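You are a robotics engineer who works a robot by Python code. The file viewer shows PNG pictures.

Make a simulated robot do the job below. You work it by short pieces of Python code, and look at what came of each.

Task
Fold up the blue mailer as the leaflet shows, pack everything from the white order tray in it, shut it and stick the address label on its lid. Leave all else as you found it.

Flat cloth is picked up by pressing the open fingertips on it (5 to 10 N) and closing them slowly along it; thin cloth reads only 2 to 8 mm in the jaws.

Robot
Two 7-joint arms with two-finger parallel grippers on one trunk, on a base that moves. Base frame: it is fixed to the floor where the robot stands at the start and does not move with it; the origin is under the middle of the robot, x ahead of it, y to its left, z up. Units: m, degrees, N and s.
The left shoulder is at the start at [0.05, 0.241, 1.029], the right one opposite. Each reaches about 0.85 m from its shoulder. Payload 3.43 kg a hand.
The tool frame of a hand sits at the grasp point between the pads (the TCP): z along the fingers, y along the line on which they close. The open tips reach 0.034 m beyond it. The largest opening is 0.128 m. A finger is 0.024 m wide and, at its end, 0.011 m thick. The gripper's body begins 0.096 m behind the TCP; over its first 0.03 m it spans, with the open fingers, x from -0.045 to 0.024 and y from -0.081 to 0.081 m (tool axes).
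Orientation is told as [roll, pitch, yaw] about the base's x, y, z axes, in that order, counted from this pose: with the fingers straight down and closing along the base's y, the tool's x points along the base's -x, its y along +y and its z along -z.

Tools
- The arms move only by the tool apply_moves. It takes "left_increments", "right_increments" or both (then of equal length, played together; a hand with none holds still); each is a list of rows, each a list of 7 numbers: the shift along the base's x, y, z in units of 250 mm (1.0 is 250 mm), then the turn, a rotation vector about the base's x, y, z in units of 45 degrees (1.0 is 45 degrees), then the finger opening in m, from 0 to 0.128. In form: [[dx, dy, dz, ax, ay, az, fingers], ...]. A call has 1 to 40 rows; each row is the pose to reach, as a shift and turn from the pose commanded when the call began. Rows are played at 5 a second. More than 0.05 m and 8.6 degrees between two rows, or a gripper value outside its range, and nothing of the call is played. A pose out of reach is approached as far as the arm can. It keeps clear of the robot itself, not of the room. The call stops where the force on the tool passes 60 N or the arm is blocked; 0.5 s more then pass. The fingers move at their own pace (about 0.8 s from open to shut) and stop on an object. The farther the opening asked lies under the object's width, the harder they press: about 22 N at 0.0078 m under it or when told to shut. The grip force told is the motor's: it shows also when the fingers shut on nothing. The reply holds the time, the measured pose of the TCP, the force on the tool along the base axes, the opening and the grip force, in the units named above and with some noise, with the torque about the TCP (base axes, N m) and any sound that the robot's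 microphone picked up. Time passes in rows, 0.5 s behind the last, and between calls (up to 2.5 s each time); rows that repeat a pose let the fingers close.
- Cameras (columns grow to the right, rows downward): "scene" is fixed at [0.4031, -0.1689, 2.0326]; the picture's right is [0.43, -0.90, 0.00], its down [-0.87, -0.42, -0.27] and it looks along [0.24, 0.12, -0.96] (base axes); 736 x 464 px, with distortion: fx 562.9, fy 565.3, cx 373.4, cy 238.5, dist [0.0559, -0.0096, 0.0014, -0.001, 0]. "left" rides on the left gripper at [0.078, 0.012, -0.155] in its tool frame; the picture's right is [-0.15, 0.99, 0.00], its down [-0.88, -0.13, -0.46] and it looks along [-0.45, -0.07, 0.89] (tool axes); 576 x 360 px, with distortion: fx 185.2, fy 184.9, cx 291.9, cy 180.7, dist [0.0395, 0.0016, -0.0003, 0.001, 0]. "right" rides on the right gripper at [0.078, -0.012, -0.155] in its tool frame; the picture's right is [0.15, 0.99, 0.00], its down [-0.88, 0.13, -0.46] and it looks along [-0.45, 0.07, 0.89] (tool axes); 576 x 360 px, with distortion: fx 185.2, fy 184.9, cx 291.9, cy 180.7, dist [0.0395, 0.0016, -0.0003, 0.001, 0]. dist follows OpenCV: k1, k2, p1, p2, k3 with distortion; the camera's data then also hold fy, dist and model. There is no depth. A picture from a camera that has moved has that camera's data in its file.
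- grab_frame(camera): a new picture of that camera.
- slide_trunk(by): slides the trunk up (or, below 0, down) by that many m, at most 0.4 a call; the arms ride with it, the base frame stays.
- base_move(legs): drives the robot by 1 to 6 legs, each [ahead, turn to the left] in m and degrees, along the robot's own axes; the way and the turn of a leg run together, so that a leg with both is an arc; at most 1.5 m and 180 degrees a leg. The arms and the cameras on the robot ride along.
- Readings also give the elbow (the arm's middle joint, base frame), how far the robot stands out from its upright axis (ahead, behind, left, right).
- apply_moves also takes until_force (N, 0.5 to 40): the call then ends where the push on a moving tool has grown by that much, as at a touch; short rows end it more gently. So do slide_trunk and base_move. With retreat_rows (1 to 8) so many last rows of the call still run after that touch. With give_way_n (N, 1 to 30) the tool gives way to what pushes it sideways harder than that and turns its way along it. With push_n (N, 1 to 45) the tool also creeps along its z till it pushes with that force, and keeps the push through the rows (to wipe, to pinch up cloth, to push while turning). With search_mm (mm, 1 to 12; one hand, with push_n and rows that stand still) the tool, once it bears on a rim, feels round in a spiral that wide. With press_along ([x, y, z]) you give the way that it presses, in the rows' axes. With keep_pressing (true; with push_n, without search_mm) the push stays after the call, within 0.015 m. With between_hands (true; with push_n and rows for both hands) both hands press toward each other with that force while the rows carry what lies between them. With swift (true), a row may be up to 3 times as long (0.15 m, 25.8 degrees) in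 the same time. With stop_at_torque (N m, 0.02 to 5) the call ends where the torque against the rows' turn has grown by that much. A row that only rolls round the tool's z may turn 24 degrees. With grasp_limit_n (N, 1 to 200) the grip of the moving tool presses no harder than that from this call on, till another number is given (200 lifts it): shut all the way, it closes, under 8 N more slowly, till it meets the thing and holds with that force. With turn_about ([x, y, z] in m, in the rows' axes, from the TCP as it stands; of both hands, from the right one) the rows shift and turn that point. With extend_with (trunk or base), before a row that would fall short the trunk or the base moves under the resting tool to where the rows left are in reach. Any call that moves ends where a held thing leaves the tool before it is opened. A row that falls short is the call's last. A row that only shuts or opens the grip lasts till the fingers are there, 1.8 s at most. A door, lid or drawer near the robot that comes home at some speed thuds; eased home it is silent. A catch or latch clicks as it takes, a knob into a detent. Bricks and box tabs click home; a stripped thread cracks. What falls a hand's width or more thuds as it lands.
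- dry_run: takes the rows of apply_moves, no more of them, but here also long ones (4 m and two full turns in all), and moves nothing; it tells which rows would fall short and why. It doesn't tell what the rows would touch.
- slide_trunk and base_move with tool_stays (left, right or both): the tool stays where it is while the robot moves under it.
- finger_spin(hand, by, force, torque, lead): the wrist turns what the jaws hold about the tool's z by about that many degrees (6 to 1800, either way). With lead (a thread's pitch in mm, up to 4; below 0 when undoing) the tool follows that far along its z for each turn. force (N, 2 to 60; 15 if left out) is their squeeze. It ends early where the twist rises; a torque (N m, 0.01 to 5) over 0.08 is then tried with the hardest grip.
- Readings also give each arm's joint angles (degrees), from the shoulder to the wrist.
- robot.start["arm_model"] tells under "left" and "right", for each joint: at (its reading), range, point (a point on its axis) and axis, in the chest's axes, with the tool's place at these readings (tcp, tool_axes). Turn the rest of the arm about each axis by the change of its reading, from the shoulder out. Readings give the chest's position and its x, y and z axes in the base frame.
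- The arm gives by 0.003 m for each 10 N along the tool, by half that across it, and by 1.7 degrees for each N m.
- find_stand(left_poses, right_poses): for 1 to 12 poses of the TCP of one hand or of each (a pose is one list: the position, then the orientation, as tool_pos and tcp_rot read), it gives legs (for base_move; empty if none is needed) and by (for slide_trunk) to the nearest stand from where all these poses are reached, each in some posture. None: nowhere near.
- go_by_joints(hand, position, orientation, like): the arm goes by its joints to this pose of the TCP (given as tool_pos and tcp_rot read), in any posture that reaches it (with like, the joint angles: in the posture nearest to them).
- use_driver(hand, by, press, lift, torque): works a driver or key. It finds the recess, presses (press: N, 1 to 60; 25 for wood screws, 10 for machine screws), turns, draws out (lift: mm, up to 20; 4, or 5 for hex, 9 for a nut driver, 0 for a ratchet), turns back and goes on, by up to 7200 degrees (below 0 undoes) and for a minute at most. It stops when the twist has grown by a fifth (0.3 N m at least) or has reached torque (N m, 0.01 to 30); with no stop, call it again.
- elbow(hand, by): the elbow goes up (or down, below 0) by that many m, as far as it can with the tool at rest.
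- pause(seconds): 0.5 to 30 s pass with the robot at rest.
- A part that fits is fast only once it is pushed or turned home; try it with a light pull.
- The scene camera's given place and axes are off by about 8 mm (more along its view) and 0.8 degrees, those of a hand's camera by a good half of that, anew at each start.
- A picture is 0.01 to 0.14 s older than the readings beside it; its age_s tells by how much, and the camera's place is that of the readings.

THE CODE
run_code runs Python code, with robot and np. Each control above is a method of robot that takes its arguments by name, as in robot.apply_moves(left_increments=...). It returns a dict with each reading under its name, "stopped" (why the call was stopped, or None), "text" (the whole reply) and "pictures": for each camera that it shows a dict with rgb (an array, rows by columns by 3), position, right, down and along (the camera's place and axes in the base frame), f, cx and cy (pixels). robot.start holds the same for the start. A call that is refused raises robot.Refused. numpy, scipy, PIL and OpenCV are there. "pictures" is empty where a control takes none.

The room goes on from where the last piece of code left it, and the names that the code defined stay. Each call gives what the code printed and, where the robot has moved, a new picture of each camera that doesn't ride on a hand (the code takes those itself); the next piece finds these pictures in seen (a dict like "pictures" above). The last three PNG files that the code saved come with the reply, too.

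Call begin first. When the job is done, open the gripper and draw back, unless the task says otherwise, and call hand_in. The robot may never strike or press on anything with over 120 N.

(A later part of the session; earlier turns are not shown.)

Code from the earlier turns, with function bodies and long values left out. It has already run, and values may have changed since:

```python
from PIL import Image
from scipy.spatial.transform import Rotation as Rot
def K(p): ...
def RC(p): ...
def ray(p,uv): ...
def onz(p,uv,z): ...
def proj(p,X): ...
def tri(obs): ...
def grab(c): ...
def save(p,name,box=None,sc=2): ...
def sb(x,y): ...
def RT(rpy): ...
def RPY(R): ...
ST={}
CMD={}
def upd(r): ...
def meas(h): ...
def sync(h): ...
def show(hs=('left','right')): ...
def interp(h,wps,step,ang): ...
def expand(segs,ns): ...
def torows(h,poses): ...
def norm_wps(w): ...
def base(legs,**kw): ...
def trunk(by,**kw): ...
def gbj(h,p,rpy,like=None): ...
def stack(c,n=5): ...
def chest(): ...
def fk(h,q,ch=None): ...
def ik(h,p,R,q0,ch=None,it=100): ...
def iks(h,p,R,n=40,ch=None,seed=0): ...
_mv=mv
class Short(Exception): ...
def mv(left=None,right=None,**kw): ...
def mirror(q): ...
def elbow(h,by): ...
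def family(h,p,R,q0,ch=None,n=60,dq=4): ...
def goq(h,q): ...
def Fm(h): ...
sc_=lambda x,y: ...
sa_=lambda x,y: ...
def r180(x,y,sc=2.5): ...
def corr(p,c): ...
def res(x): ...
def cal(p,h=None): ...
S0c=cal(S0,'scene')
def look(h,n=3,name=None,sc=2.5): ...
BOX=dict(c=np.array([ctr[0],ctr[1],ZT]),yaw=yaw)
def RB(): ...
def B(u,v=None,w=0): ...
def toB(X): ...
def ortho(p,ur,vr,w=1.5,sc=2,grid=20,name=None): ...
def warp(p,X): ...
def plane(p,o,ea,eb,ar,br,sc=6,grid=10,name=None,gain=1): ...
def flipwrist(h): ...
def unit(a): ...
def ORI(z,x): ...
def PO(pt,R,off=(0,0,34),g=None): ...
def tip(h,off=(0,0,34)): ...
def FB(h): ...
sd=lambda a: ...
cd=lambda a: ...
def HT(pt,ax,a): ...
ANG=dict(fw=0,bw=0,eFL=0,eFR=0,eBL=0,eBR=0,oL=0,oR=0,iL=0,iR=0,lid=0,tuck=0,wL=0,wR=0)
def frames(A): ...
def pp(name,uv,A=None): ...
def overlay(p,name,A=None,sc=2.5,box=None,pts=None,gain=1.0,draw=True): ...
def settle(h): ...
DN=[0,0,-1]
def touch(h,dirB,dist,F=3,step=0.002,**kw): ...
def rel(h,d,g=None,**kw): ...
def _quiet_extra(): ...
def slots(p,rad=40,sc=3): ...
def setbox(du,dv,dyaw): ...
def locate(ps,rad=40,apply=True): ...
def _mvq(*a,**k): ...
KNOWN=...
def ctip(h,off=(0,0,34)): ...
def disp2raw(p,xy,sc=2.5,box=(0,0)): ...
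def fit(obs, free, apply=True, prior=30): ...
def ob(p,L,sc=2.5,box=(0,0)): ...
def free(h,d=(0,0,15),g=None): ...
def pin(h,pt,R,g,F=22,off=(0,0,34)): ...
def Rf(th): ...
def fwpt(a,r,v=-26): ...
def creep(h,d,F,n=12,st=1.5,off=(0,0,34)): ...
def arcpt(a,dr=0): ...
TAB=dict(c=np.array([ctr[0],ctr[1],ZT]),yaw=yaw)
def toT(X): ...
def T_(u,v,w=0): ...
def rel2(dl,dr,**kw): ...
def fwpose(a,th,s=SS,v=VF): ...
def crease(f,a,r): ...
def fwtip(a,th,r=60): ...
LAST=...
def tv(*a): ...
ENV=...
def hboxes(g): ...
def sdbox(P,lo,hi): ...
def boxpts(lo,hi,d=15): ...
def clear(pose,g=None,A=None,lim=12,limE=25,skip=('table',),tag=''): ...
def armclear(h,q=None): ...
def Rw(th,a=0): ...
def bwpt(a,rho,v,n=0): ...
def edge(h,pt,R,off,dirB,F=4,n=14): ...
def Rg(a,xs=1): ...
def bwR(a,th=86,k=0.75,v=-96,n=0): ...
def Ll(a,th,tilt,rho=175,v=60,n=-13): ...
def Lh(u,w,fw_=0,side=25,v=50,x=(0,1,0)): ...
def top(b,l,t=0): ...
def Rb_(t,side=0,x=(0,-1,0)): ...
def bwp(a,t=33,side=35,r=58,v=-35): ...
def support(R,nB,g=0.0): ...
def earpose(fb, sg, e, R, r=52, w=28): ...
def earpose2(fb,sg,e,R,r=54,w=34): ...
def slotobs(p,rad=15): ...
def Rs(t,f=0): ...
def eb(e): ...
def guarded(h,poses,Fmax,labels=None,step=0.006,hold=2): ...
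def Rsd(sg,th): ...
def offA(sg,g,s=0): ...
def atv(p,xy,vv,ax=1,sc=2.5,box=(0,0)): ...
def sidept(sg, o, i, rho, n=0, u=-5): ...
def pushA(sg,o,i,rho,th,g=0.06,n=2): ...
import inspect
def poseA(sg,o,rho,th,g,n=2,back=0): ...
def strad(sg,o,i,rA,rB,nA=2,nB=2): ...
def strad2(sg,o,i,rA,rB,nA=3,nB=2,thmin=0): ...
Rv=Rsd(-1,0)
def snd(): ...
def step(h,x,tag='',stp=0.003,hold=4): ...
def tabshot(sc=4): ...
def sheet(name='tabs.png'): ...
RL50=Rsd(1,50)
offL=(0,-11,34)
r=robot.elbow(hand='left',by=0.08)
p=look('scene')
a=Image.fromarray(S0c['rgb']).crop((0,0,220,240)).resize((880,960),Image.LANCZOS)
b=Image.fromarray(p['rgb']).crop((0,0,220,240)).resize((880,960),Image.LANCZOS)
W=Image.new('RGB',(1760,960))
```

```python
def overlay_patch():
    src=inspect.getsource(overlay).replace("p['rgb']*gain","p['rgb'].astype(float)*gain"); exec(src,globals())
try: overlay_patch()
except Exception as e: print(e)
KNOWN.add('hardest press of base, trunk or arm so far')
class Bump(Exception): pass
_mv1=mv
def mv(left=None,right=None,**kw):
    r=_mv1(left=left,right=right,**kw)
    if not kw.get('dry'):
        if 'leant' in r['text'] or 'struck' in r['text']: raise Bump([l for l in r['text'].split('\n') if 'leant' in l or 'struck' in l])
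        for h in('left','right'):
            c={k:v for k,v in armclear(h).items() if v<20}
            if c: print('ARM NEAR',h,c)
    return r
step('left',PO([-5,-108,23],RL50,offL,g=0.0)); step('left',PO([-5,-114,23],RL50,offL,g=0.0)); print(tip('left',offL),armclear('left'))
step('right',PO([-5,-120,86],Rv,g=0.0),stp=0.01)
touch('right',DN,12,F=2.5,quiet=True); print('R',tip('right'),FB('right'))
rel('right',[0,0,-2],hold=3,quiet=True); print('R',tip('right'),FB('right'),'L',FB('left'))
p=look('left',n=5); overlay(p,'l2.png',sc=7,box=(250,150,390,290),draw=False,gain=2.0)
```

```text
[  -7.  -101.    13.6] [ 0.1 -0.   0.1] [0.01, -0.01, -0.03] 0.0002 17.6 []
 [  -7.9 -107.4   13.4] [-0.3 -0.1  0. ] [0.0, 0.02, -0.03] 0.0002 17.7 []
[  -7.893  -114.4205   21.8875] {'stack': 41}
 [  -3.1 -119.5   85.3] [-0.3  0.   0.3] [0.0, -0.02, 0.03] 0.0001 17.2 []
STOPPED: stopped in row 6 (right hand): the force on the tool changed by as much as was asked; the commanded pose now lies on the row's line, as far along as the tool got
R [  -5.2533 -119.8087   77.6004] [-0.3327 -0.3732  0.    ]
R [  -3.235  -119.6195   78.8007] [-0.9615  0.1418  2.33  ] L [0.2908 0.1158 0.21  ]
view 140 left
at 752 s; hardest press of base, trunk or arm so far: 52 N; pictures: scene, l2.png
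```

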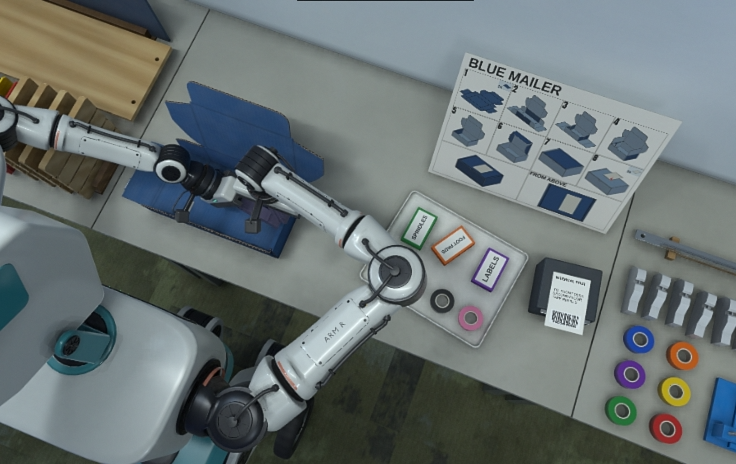

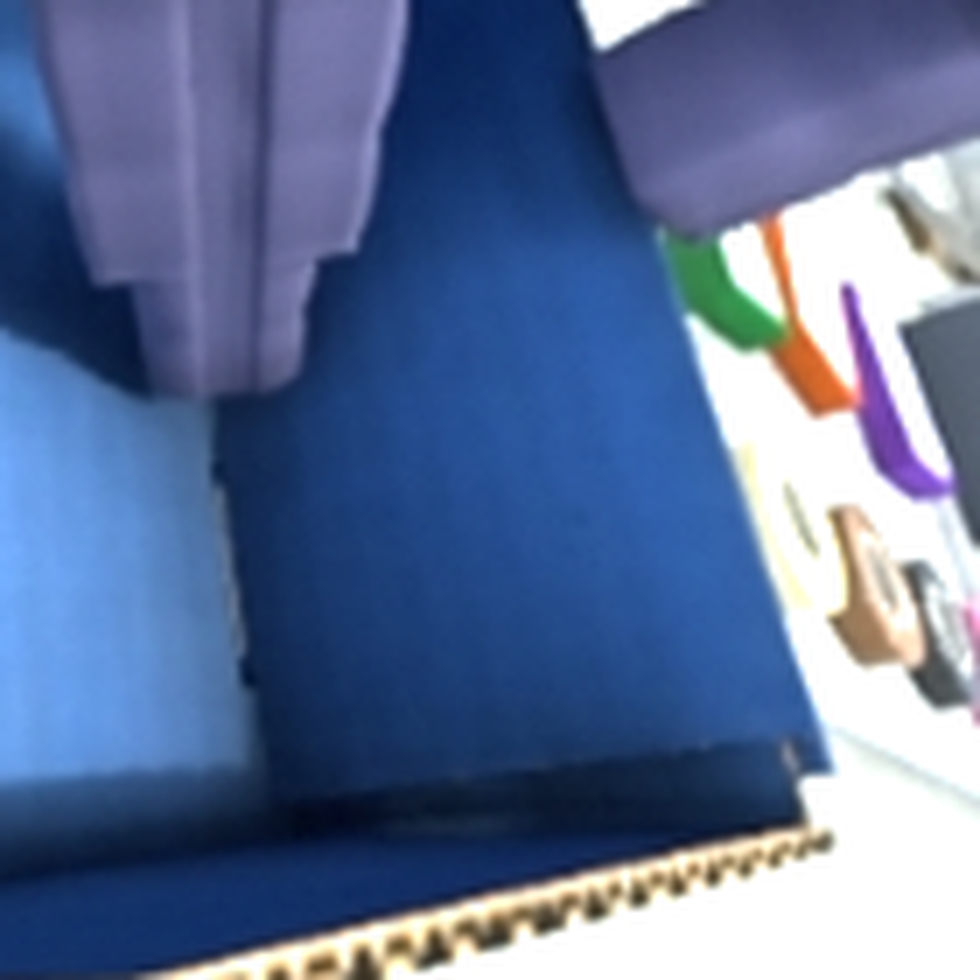

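```python
ims=[]
def shotL():
    p=look('left',n=4); ims.append(overlay(p,'l2.png',sc=9,box=(258,198,304,258),draw=False,gain=2.2))
def st(tag=''): print(tag,'R',tip('right').round(1),FB('right').round(1),'L',tip('left',offL).round(1),FB('left').round(1),snd())
shotL()
for k in range(6):
    rel('left',[0,-1.2,0],hold=3,quiet=True); st('L')
    if FB('left')[1]>1.3: break
rel('right',[0,0,-2],hold=3,quiet=True); st('R')
for k in range(3):
    if FB('left')[1]>3: break
    rel('left',[0,-0.8,0],hold=3,quiet=True); st('L')
shotL()
for k in range(6):
    rel('right',[0,0,-2],hold=3,quiet=True); st('R'); shotL()
    if snd() or FB('right')[2]>26: break
sheet()
```

```text
view 141 left
L R [  -3.2 -119.6   78.7] [-0.1 -0.1  2.4] L [  -6.6 -114.9   22.2] [ 0.2  0.  -0.1] []
L R [  -3.3 -119.7   78.7] [-0.5 -0.3  3.1] L [  -7.2 -115.8   21.2] [ 1.3  1.4 -0.1] []
R R [  -3.4 -119.7   78.4] [-0.6 -1.1  6.4] L [  -7.4 -115.9   21.2] [ 1.2  1.5 -0.6] []
L R [  -3.4 -119.7   78.4] [-0.9 -1.   6.7] L [  -7.4 -116.1   21.2] [ 2.   2.5 -0.4] []
L R [  -3.4 -119.7   78.4] [-0.9 -0.7  6.6] L [  -7.3 -116.1   21.2] [ 0.5  2.6 -0.5] []
L R [  -3.4 -120.    78.4] [-0.7 -1.5  6.8] L [  -8.1 -117.3   23.7] [ 1.3  3.8 -1.6] []
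view 142 left
R R [  -2.6 -119.9   76.6] [-3.2 -1.9 10.8] L [  -8.2 -117.2   23.5] [ 1.7  3.4 -2.1] []
view 143 left
extra {'heard': 'click, click'}
R R [  -2.7 -119.9   76.1] [-2.8 -0.9 14.6] L [  -8.4 -117.3   23.4] [ 2.   3.6 -2.2] ['heard: click, click']
view 144 left
at 760 s; hardest press of base, trunk or arm so far: 52 N; pictures: scene, l2.png, tabs.png
```

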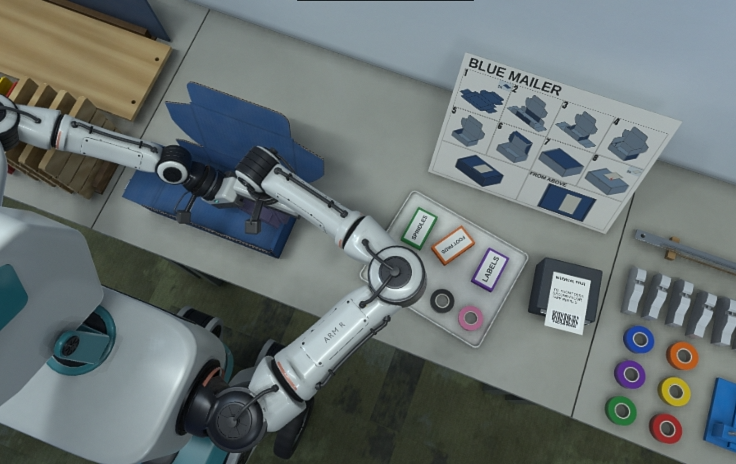

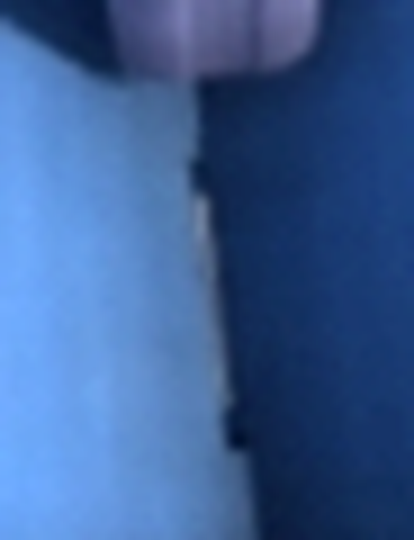

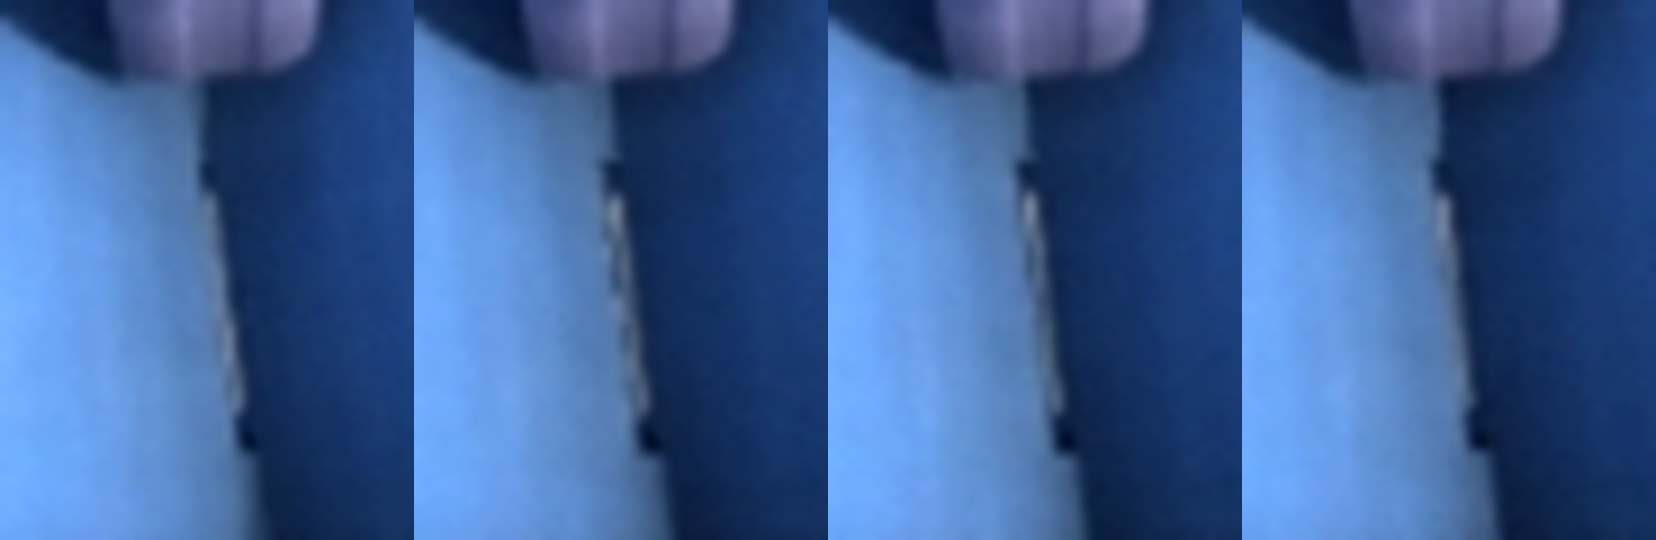

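```python
ims=[]
rel('right',[0,0,-2.5],hold=3,quiet=True); st('R')
rel('left',[0,6,1],hold=3,quiet=True); st('L back'); shotL()
free('right',(0,0,30)); st('R up'); 
upd(robot.pause(seconds=2)); shotL(); sheet()
mv(left=[PO([-5,-90,70],Rsd(1,40),offL,g=0.0)],step=0.012,quiet=True); print(armclear('left'))
mv(left=[PO([-5,-30,130],Rsd(1,15),offL,g=0.0)],step=0.015,quiet=True); print(armclear('left'))
mv(left=[PO([-5,30,130],Rsd(1,0),g=0.0)],step=0.015,hold=2); print(armclear('left'))
ANG.update(oR=90,iR=180)
p=look('left'); q=look('right'); locate([p,q],rad=12)
overlay(p,'l.png',gain=1.2); overlay(q,'r.png',gain=1.2)
```

```text
R R [  -5.1 -120.2   76.9] [-3.5 -1.1 21. ] L [  -8.5 -117.2   23.5] [ 2.2  3.4 -2.4] []
!! off left 0.0043 0.2
L back R [  -5.  -120.    76.6] [-3.1 -0.4 19.7] L [  -9.2 -112.9   23. ] [ 0.2 -0.2  0.3] []
view 145 left
R up R [  -6.  -120.2   96.7] [-0.5  0.4  0.5] L [  -6.4 -112.3   22.3] [-0.3 -0.3 -0.7] []
view 146 left
{}
{}
L p [0.6423 0.326  0.9632] rpy [-0.1, 0.0, 5.0] F [-0.9, -0.3, 0.4] T [-0.03, 0.0, 0.01] w 0.0002 gf 17.1 J [129, 14, -125, 103, 126, -64, 68]
{}
view 147 left
view 148 right
[([-42.0, 114.5], [0.4, -3.3]), ([42.0, 114.5], [0.4, -2.7]), ([-42.0, 114.5], [1.1, -5.2]), ([42.0, 114.5], [0.2, -4.9])]
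box [0.6515 0.2938 0.8   ] 5.12 moved 1.1 -4.0 0.27
at 771 s; hardest press of base, trunk or arm so far: 52 N; pictures: scene, tabs.png, l.png, r.png
```

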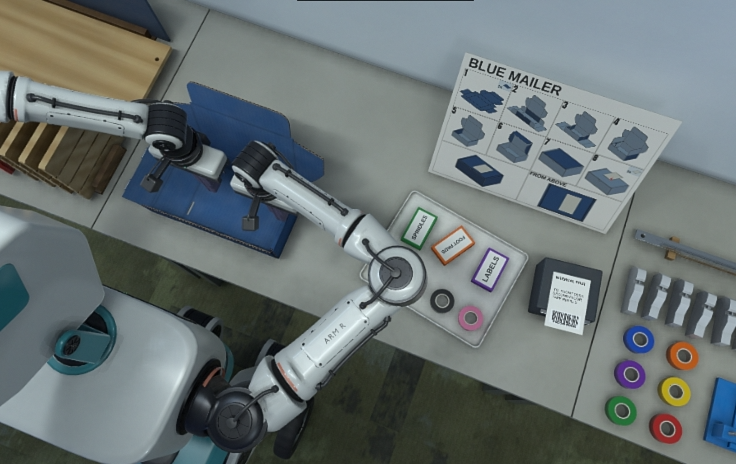

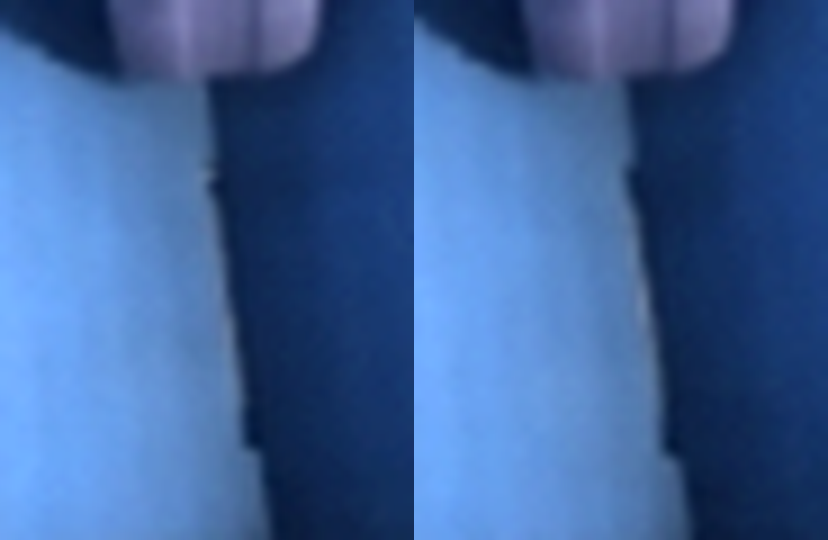

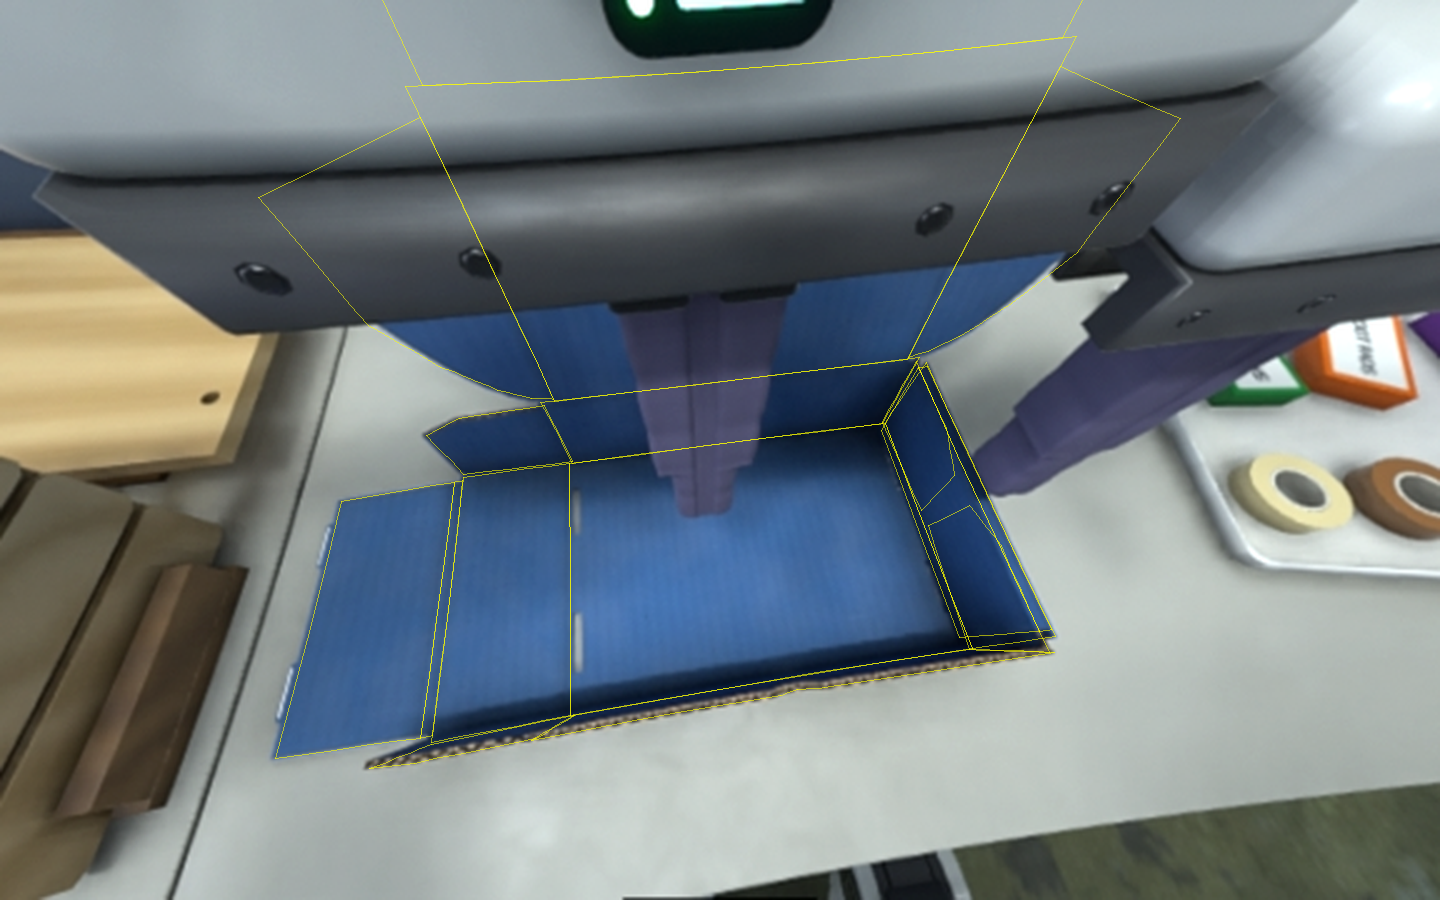

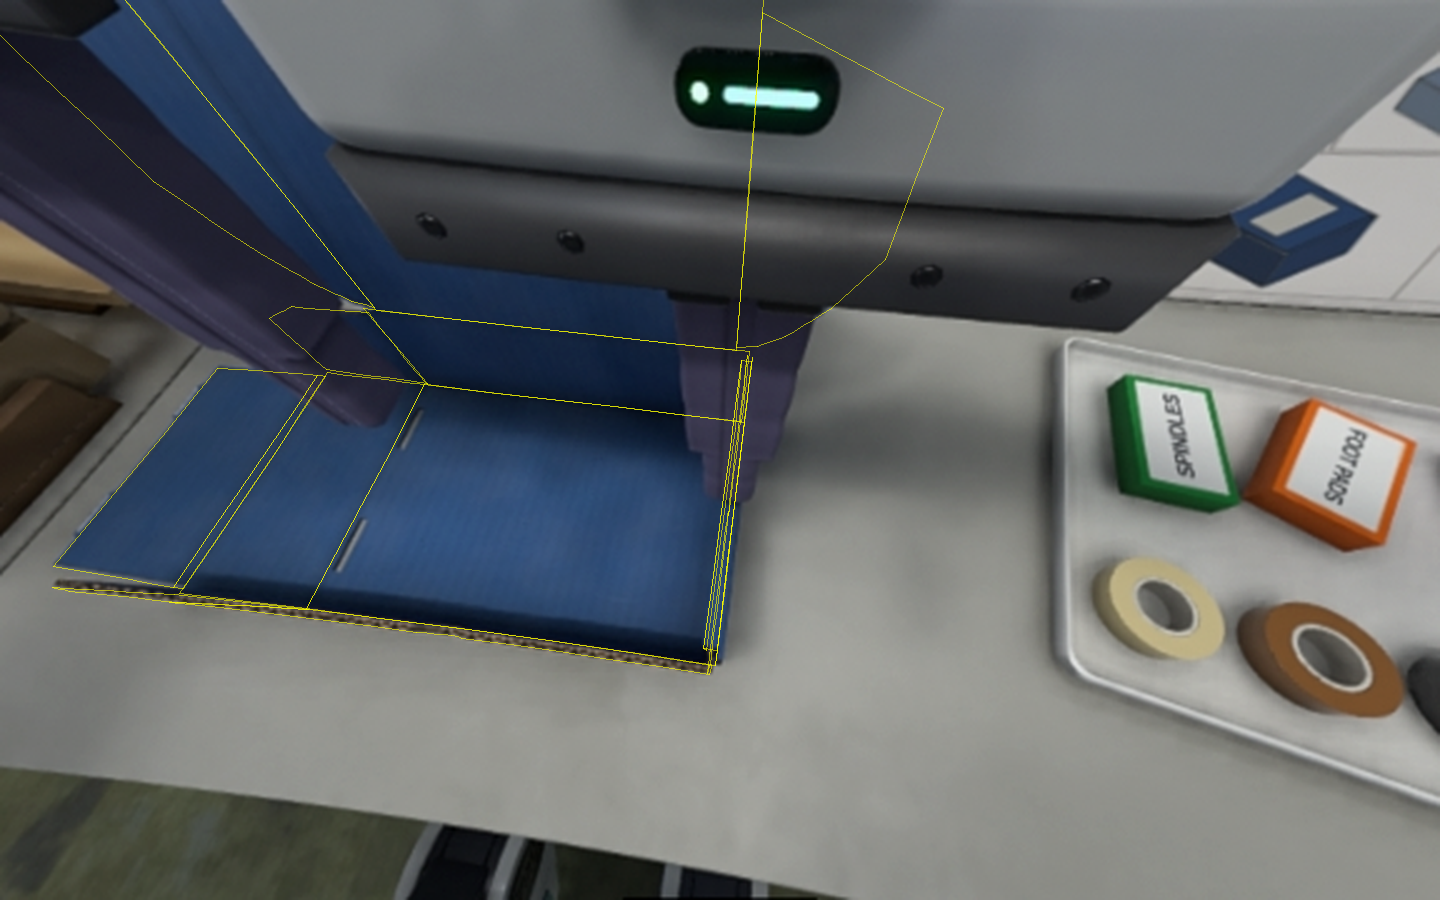

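```python
for n in ['ST1','ST2']: print(n,globals().get(n))
print(ENV); print(toT(BOX['c']))
```

```text
ST1 [(18, 10, 118, 58), (28, 10, 112, 58), (40, 10, 108, 58), (55, 10, 108, 58), (70, 12, 110, 58), (82, 14, 112, 58), (90, 20, 118, 58), (90, 40, 125, 55), (90, 60, 128, 50), (90, 80, 128, 45), (90, 100, 128, 38), (90, 115, 128, 30), (90, 128, 128, 22)]
ST2 [(90, 50, 128, 50), (90, 65, 128, 48), (90, 80, 128, 45), (90, 92, 128, 42), (90, 104, 128, 36), (90, 116, 128, 30), (90, 128, 128, 22)]
{'stack': ([-185, 325, 0], [0, 900, 195]), 'brown': ([-160, 312, 0], [-30, 340, 35]), 'board': ([50, 318, 0], [230, 900, 40]), 'panel': ([230, 325, 0], [380, 900, 330]), 'wall': ([382, -1500, 0], [500, 1500, 1500]), 'tray': ([-175, -640, 0], [107, -308, 32]), 'printer': ([-70, -800, 0], [70, -660, 80]), 'table': ([-235, -1500, -30], [382, 1500, 0]), 'leaflet0': ([165.0, -785, 0], [382, -330, 40]), 'leaflet1': ([187.4, -785, 40], [382, -355, 80]), 'leaflet2': ([209.8, -785, 80], [382, -355, 120]), 'leaflet3': ([232.2, -785, 120], [382, -355, 160]), 'leaflet4': ([254.60000000000002, -785, 160], [382, -355, 200]), 'leaflet5': ([277.0, -785, 200], [382, -355, 240]), 'leaflet6': ([299.4, -785, 240], [382, -355, 280])}
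[-68.1407   1.8418   0.    ]
at 771 s; hardest press of base, trunk or arm so far: 52 N; pictures: none, as the robot has not moved
```

```python
Rv=Rsd(-1,0)
mv(left=[PO([-30,60,170],Rsd(1,0),g=0.0)],quiet=True)
mv(right=[PO([-5,-117.5,100],Rv,g=0.035)],hold=3,quiet=True)
step('right',PO([-5,-117.5,32],Rv,g=0.035),stp=0.015,hold=1)
step('right',PO([-5,-117.5,32],Rv,g=0.0),hold=5)
def boxmove(h,uT,vT,yawT,n=10,dz=0.0,**kw):
    c0=BOX['c'].copy(); y0=BOX['yaw']; p0,R0=CMD[h][0].copy(),CMD[h][1].copy()
    c1=T_(uT,vT,0); y1=TAB['yaw']+yawT; w=[]
    for t in np.linspace(0,1,n+1)[1:]:
        Rz=Rot.from_euler('z',(y1-y0)*t,degrees=True).as_matrix(); w.append((c0+(c1-c0)*t+Rz@(p0-c0)+[0,0,dz],Rz@R0,None))
    r=mv(**{h:w},**kw)
    if not kw.get('dry') and not r['stopped']: BOX['c']=np.array(c1); BOX['yaw']=y1
print(TAB, T_(0,0,0))
boxmove('right',-60,-155,10,n=16,hold=2)
print(BOX)
q=look('right'); p=look('left'); locate([p,q],rad=12)
overlay(q,'r.png',gain=1.2)
```

```text
[  -5.2 -117.9   31.5] [-0.1  0.4  1.4] [-0.02, 0.03, 0.0] 0.035 0.1 []
 [  -5.2 -117.9   31.5] [ 0.1 -0.1  0.1] [0.05, -0.01, 0.04] 0.0091 22.4 []
{'c': array([0.7195, 0.2979, 0.8   ]), 'yaw': np.float64(5.011742047163731)} [0.7195 0.2979 0.8   ]
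R p [0.6983 0.0236 0.8658] rpy [-0.2, -0.1, 14.8] F [0.7, -0.9, -0.5] T [0.08, 0.06, -0.07] w 0.0091 gf 21.6 J [93, 53, -101, 106, 89, -81, 43]
{'c': array([0.6733, 0.1383, 0.8   ]), 'yaw': np.float64(15.01174204716373)}
view 149 right
view 150 left
[([-42.0, 114.5], [4.3, -0.4]), ([42.0, 114.5], [2.9, -0.8]), ([-42.0, 114.5], [0.2, 1.8]), ([42.0, 114.5], [1.1, 1.2])]
box [0.6746 0.1391 0.8   ] 14.68 moved 1.5 0.4 -0.33
at 780 s; hardest press of base, trunk or arm so far: 52 N; pictures: scene, r.png
```

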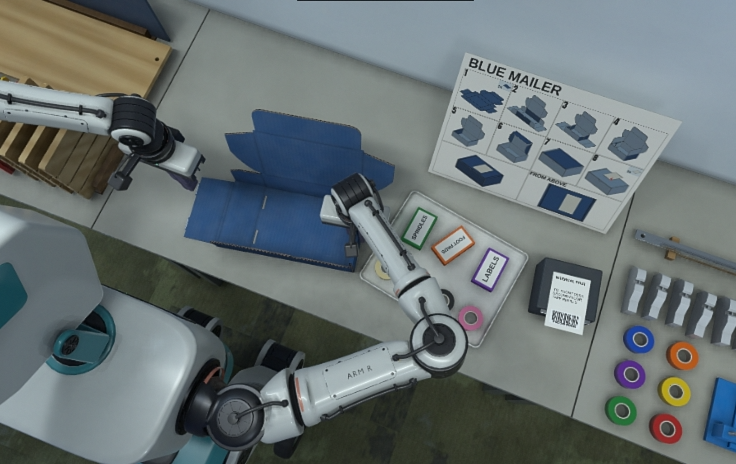

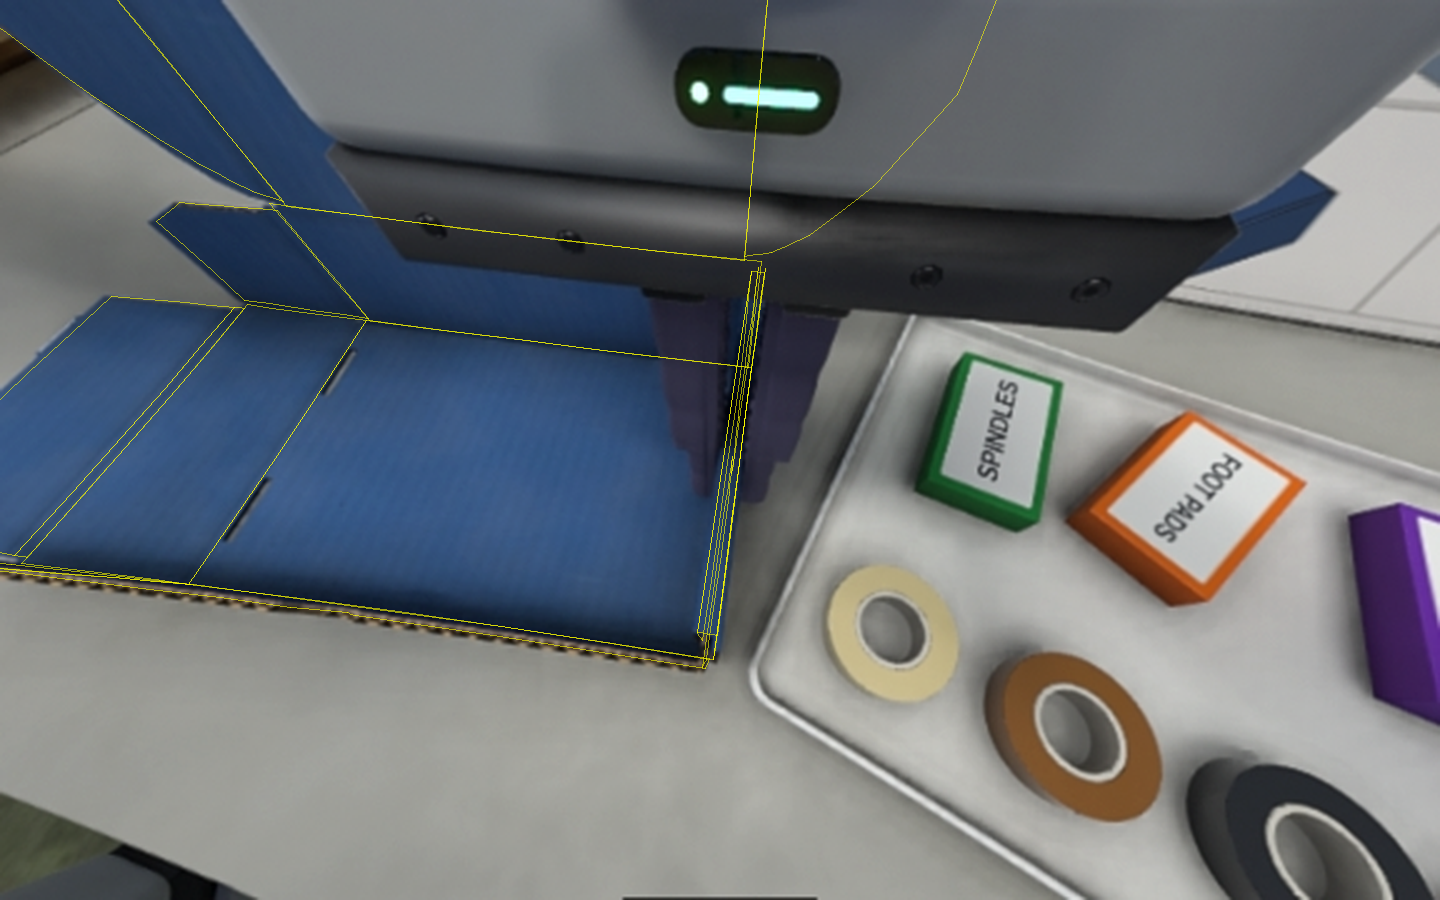

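```python
Rv=Rsd(-1,0)
rel('right',[0,0,0],g=0.03,hold=3,quiet=True); rel('right',[0,0,90],quiet=True)
def RP(): 
    x,y,h=ST['robot x, y, heading']; return np.array([x,y,0]),h
def robpose(x,y,z,rpy=(0,0,0)):
    c,h=RP(); Rz=Rot.from_euler('z',h,degrees=True).as_matrix(); return (c+Rz@np.array([x,y,z]),Rz@RT(rpy),None)
mv(right=[robpose(0.38,-0.2,0.99)],left=[robpose(0.38,0.16,0.99)],hold=1)
def drive_to(xy,head,run=0.25,back=0.15):
    c,h=RP(); c=c[:2]
    if back: base([[-back,0]]); c,h=RP(); c=c[:2]
    s=np.array(xy)-run*np.array([cd(head),sd(head)]); d=s-c; a=np.degrees(np.arctan2(d[1],d[0])); L=np.linalg.norm(d)
    w=lambda x:(x+180)%360-180
    if abs(w(a-h))>90: a=w(a+180); L=-L
    base([[0,w(a-h)],[L,0]]); c,h=RP(); c=c[:2]
    d=np.array(xy)-c; a=np.degrees(np.arctan2(d[1],d[0])); base([[0,w(a-h)]]); c,h=RP(); c=c[:2]
    base([[float((np.array(xy)-c)@[cd(h),sd(h)]),0]])
drive_to(B(-440,10,0)[:2],BOX['yaw'])
print(toB(RP()[0]+[0,0,0.8]),toT(RP()[0]+[0,0,0.8])); show()
```

```text
!! off right 0.0051 0.1
L p [0.6037 0.4307 0.9872] rpy [-0.1, 0.0, 5.0] F [-0.4, -1.1, 0.4] T [-0.01, 0.03, -0.03] w 0.0002 gf 17.5 J [136, 35, -127, 117, 121, -69, 64]
R p [0.638  0.0724 0.9924] rpy [0.0, 0.0, 4.5] F [0.5, 0.1, -0.1] T [0.02, -0.02, 0.02] w 0.0299 gf 0.1 J [109, 50, -94, 117, 105, -94, 67]
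None [0.0877, 0.2307, 4.7] [0.433, 0.28, 0.478, 0.528]
None [0.0086, -0.0239, 72.7] [0.433, 0.28, 0.478, 0.528]
None [0.0092, -0.0277, 16.6] [0.434, 0.28, 0.478, 0.528]
None [0.2524, 0.0503, 16.6] [0.436, 0.28, 0.478, 0.528]
[-430.9423   21.0978    0.    ] [-486.9798 -205.8945    0.    ]
L p [0.5743 0.3087 0.9868] rpy [-0.3, 0.3, 16.5] F [-0.3, -0.5, 0.4] T [-0.02, 0.04, 0.01] w 0.0002 gf 17.2 J [136, 35, -127, 117, 121, -70, 64]
R p [ 0.6812 -0.0338  0.9905] rpy [0.0, 0.3, 16.5] F [-0.5, -0.5, -0.1] T [-0.02, 0.02, 0.0] w 0.0299 gf 0.1 J [109, 50, -94, 117, 105, -94, 66]
at 795 s; hardest press of base, trunk or arm so far: 52 N; pictures: scene
```

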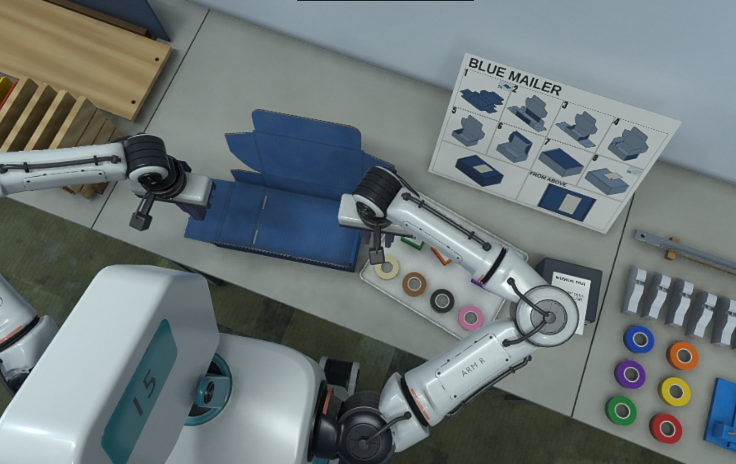

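```python
RN=ORI(DN,[-1,0,0])
mv(right=[PO([-8,-35,150],RN,g=0.1)],left=[PO([-20,170,150],RN,g=0.0)],hold=2)
q=look('right'); p=look('left'); locate([p,q],rad=14)
RN=ORI(DN,[-1,0,0])
overlay(p,'l.png',gain=1.2)
def RsL(t,f=0): return ORI([sd(f),-sd(t),-cd(t)],[0,1,0])
ANG.update(fw=86,bw=86)
for e in (-15,0,30,60,90,115):
    clear(earpose2(-1,1,e,RsL(25,0),r=54,w=20),A=dict(ANG,eFL=max(e,0)),tag='F%d'%e,lim=10)
for e in (-15,0,30,60,90,115):
    clear(earpose2(1,1,e,RsL(40,-8+e*0.2),r=56,w=18),A=dict(ANG,eBL=max(e,0),eFL=85),tag='B%d'%e,lim=10)
```

```text
L p [0.612 0.3   0.986] rpy [-0.1, 0.0, 14.9] F [0.4, -0.7, -0.1] T [0.01, 0.01, 0.03] w 0.0002 gf 17.2 J [131, 30, -125, 108, 121, -70, 60]
R p [0.6741 0.1035 0.9869] rpy [-0.1, 0.0, 14.7] F [0.8, 0.6, 0.5] T [0.0, -0.01, -0.02] w 0.0996 gf 0.0 J [106, 25, -94, 101, 105, -90, 78]
view 151 right
view 152 left
[([-42.0, 114.5], [-0.5, 0.9]), ([42.0, 114.5], [-0.2, 1.0]), ([-42.0, 114.5], [-1.4, -0.5]), ([42.0, 114.5], [-2.5, -0.3])]
box [0.6736 0.1391 0.8   ] 14.77 moved -1.0 0.3 0.09
F-15 {'F+/eFL': 7}
F0 {'f+/eFL': -3, 'f-/eFL': 8, 'F+/eFL': 5, 'F-/eFL': 10}
F30 {'f+/eFL': 2, 'f-/eFL': 10, 'F+/eFL': 8}
F60 {'f+/eFL': 1, 'f-/eFL': 6}
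F90 {'f+/eFL': 2, 'f-/eFL': 2}
F115 {'f+/eFL': 7, 'f-/eFL': 2}
B-15 {}
B0 {'f-/eBL': 1, 'F-/eBL': 7}
B30 {'f+/eBL': 10, 'f-/eBL': 1, 'f+/oL': 9, 'f-/oL': 10}
B60 {'f+/eBL': 6, 'f-/eBL': 2, 'f+/oL': 10, 'f-/oL': 9}
B90 {'f+/eBL': 2, 'f-/eBL': 2, 'f+/oL': 10, 'f-/oL': 7}
B115 {'f+/base': 10, 'f-/base': 6, 'f-/eFL': 8, 'F-/eFL': 3, 'f+/eBL': 3, 'f-/eBL': 7, 'f-/oL': 8}
at 797 s; hardest press of base, trunk or arm so far: 52 N; pictures: scene, l.png
```

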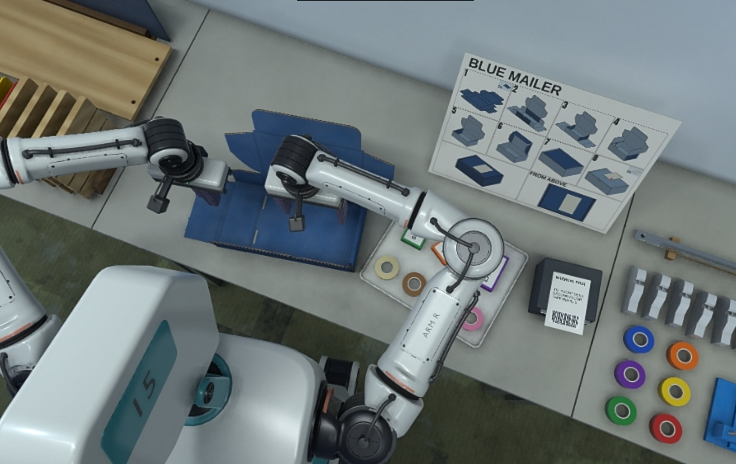

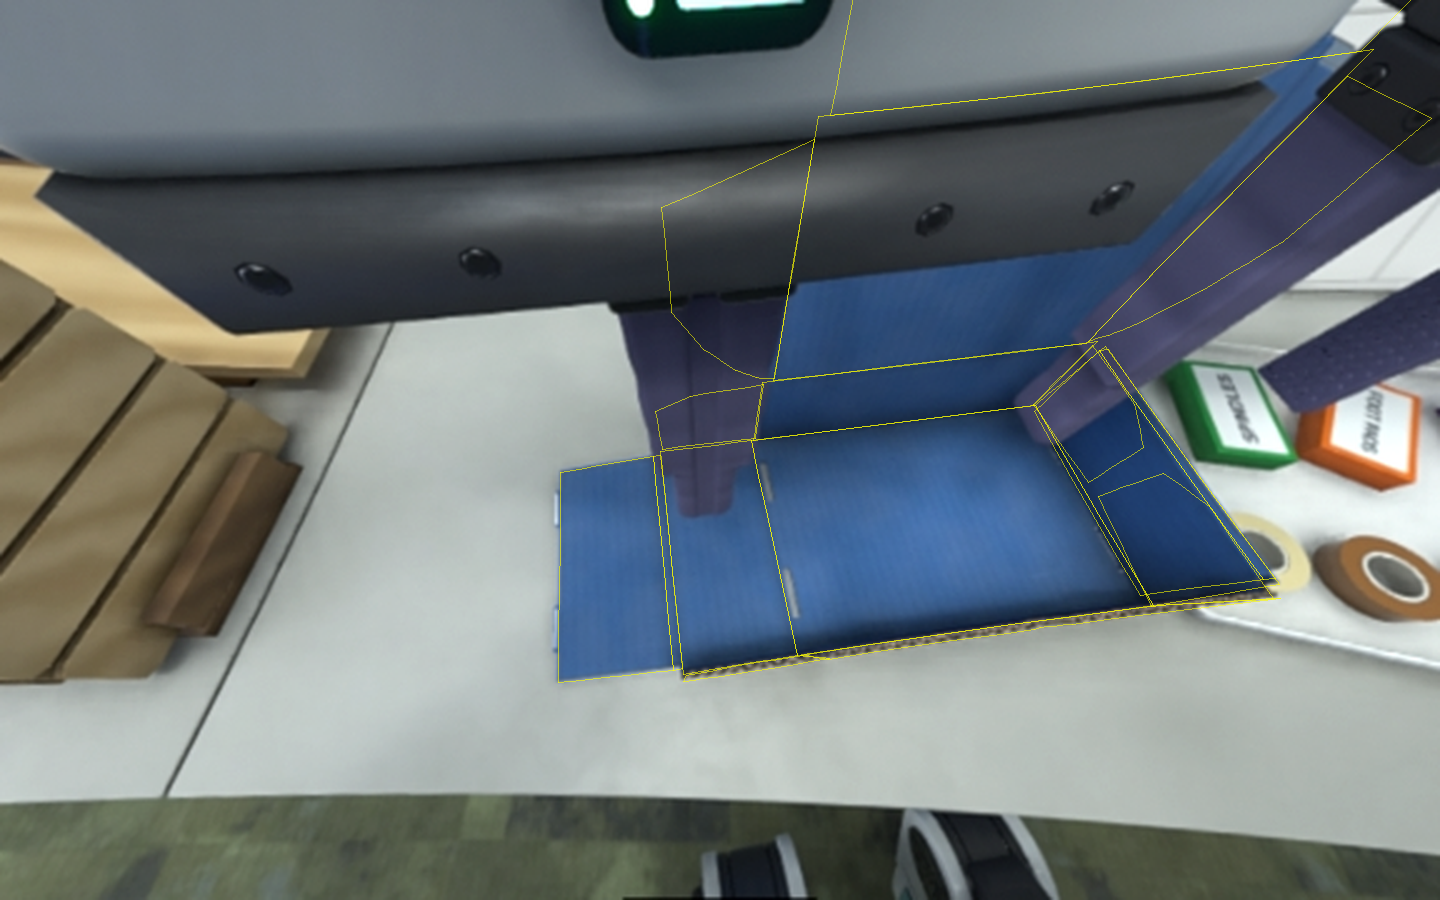

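```python
mv(right=[PO([-8,-12,110],RN,g=0.128)],hold=2,quiet=True)
pin('right',(-8,-12),RN,0.128,F=30)
def earF(e,r=54,w=20): return earpose2(-1,1,e,RsL(25,16-max(e,0)*0.2),r=r,w=w)
x=earF(-12); hi=(x[0]+[0,0,0.11],x[1],0.0)
mv(left=[hi,x],dry=True)
mv(left=[hi],hold=1); print(armclear('left'))
mv(left=[x],step=0.015,hold=2); print(armclear('left'))
p=look('left'); overlay(p,'l.png',gain=1.2)
```

```text
STOPPED: stopped in row 8 (right hand): the force on the tool changed by as much as was asked; the commanded pose now lies on the row's line, as far along as the tool got
pin [ -9.0961 -11.8208   3.7003] [-3.1959 -5.2176 25.53  ]
dry 18 left hand would fall short: row 13, 14, 15, 16, 17, 18 (row 13: joint 4 at its end (1 is at the shoulder); short by 0.009 m and 7.0 degrees; another posture of the arm reaches the last pose; with extend_with the robot looks for a place from which the rows are in reach)
extra {'left hand out of reach, approached as far as the arm can': 'row 13 (row 13: joint 4 at its end (1 is at the shoulder); short by 0.009 m and 7.0 degrees)'}
!! off left 0.0145 14.2
L p [0.5298 0.2852 0.9641] rpy [13.2, -22.3, -67.3] F [0.5, 0.0, -0.3] T [0.02, -0.04, 0.02] w 0.0002 gf 17.2 J [130, 63, -123, 144, 92, -55, -2]
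Traceback (most recent call last):
  File "code120", line 6, in <module>
    mv(left=[hi],hold=1); print(armclear('left'))
    ~~^^^^^^^^^^^^^^^^^^
  File "code113", line 9, in mv
    r=_mv1(left=left,right=right,**kw)
  File "code12", line 11, in mv
    raise Short(str(bad))
Short: ['left hand out of reach, approached as far as the arm can']
at 806 s; hardest press of base, trunk or arm so far: 52 N; pictures: scene
```

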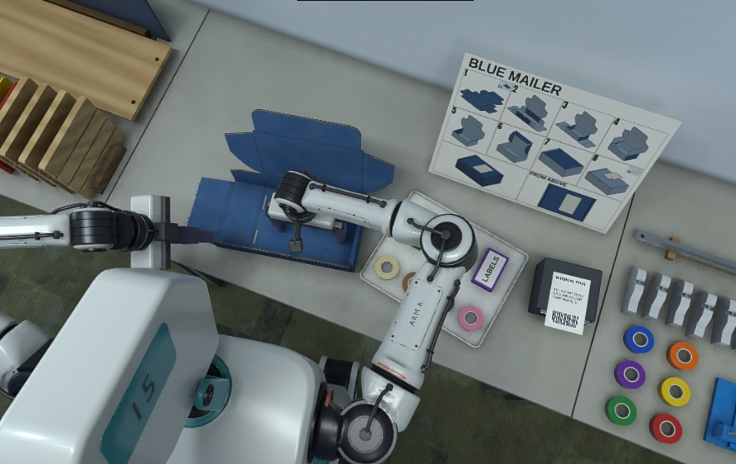

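```python
free('right',(0,0,15))
base([[-0.11,0]],tool_stays='both'); show()
mv(left=[hi,x]+[earF(e) for e in (0,40,80,115)],dry=True)
def earB(e,r=56,w=18): return earpose2(1,1,e,RsL(40,-8+max(e,0)*0.2),r=r,w=w)
mv(left=[earB(-12)]+[earB(e) for e in (0,40,80,115)],dry=True)
```

```text
!! off right 0.0129 0.2
None [0.1483, 0.0187, 16.4] [0.578, 0.28, 0.547, 0.35]
L p [0.5346 0.287  0.9638] rpy [13.1, -22.3, -67.3] F [-0.8, 0.1, 0.6] T [0.02, -0.05, -0.01] w 0.0002 gf 17.6 J [122, 53, -120, 120, 99, -52, -18]
R p [0.6671 0.1252 0.8387] rpy [0.0, -0.2, 14.6] F [-0.7, -0.1, -0.1] T [-0.01, 0.0, 0.0] w 0.1275 gf 0.1 J [89, 11, -102, 69, 93, -79, 60]
dry 14 every row is in reach
dry 16 left hand would fall short: row 8, 9, 10 (row 8: the arm is stretched; short by 0.007 m and 1.0 degrees; another posture of the arm reaches the last pose; with extend_with the robot looks for a place from which the rows are in reach)
at 811 s; hardest press of base, trunk or arm so far: 52 N; pictures: scene
```

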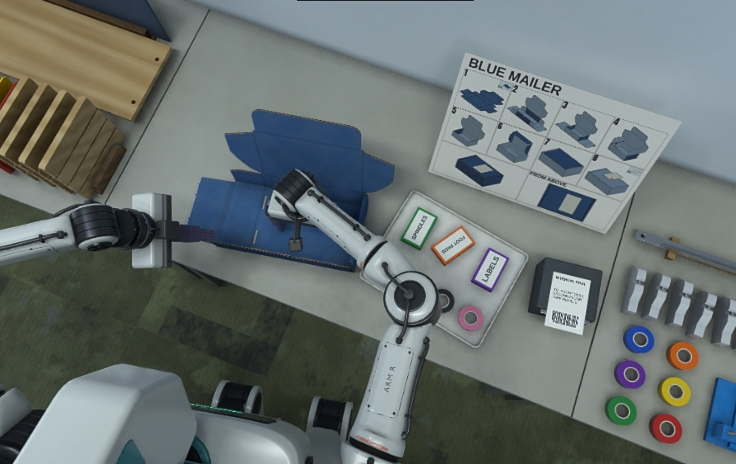

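```python
def free(h,d=(0,0,15),g=None):
    for k in range(2):
        z0=meas(h)[0].copy()
        _mv(**{h:[(CMD[h][0]+RB()@np.array(d,float)/1000,None,g)]},step=0.01,hold=1,quiet=True); ps=[meas(h)]
        for i in range(2): upd(robot.pause(seconds=0.5)); ps.append(meas(h))
        CMD[h][0]=np.mean([p for p,_ in ps],0); CMD[h][1]=Rot.from_matrix([R for _,R in ps]).mean().as_matrix()
        if np.linalg.norm(CMD[h][0]-z0)>0.5*np.linalg.norm(d)/1000: break
rel('right',[0,0,14],quiet=True)
base([[0.04,0]],tool_stays='both')
r1=mv(left=[hi,x]+[earF(e) for e in (0,40,80,115)],dry=True)
r2=mv(left=[earB(-12)]+[earB(e) for e in (0,40,80,115)],dry=True)
if 'every row' in r1['text']:
    pin('right',(-8,-12),RN,0.128,F=30)
    mv(left=[hi],hold=1); print(armclear('left'))
    mv(left=[x],step=0.015,hold=2); print(armclear('left'))
    p=look('left'); q=look('right'); locate([p,q],rad=12); overlay(p,'l.png',gain=1.2); overlay(q,'r.png',gain=1.2)
```

```text
None [0.1853, 0.0317, 16.5] [0.537, 0.28, 0.558, 0.37]
dry 14 every row is in reach
dry 16 left hand would fall short: row 9 (row 9: the arm is stretched; short by 0.007 m and 1.0 degrees; another posture of the arm reaches the last pose; with extend_with the robot looks for a place from which the rows are in reach)
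STOPPED: stopped in row 7 (right hand): the force on the tool changed by as much as was asked; the commanded pose now lies on the row's line, as far along as the tool got
pin [-8.5523 -9.984   3.3005] [-3.5719 -2.957  24.77  ]
L p [0.5145 0.2842 0.9613] rpy [18.7, -23.1, -82.9] F [0.3, -0.5, 0.4] T [0.0, 0.02, 0.03] w 0.0002 gf 17.4 J [122, 63, -120, 132, 96, -51, -29]
{}
L p [0.5153 0.2844 0.8518] rpy [18.8, -23.1, -82.6] F [0.3, -0.1, 0.0] T [0.01, 0.01, -0.01] w 0.0002 gf 17.6 J [103, 61, -124, 130, 72, -40, -22]
{}
view 153 left
view 154 right
[([-42.0, 114.5], [1.6, 0.1])]
too few
at 821 s; hardest press of base, trunk or arm so far: 52 N; pictures: scene, l.png, r.png
```

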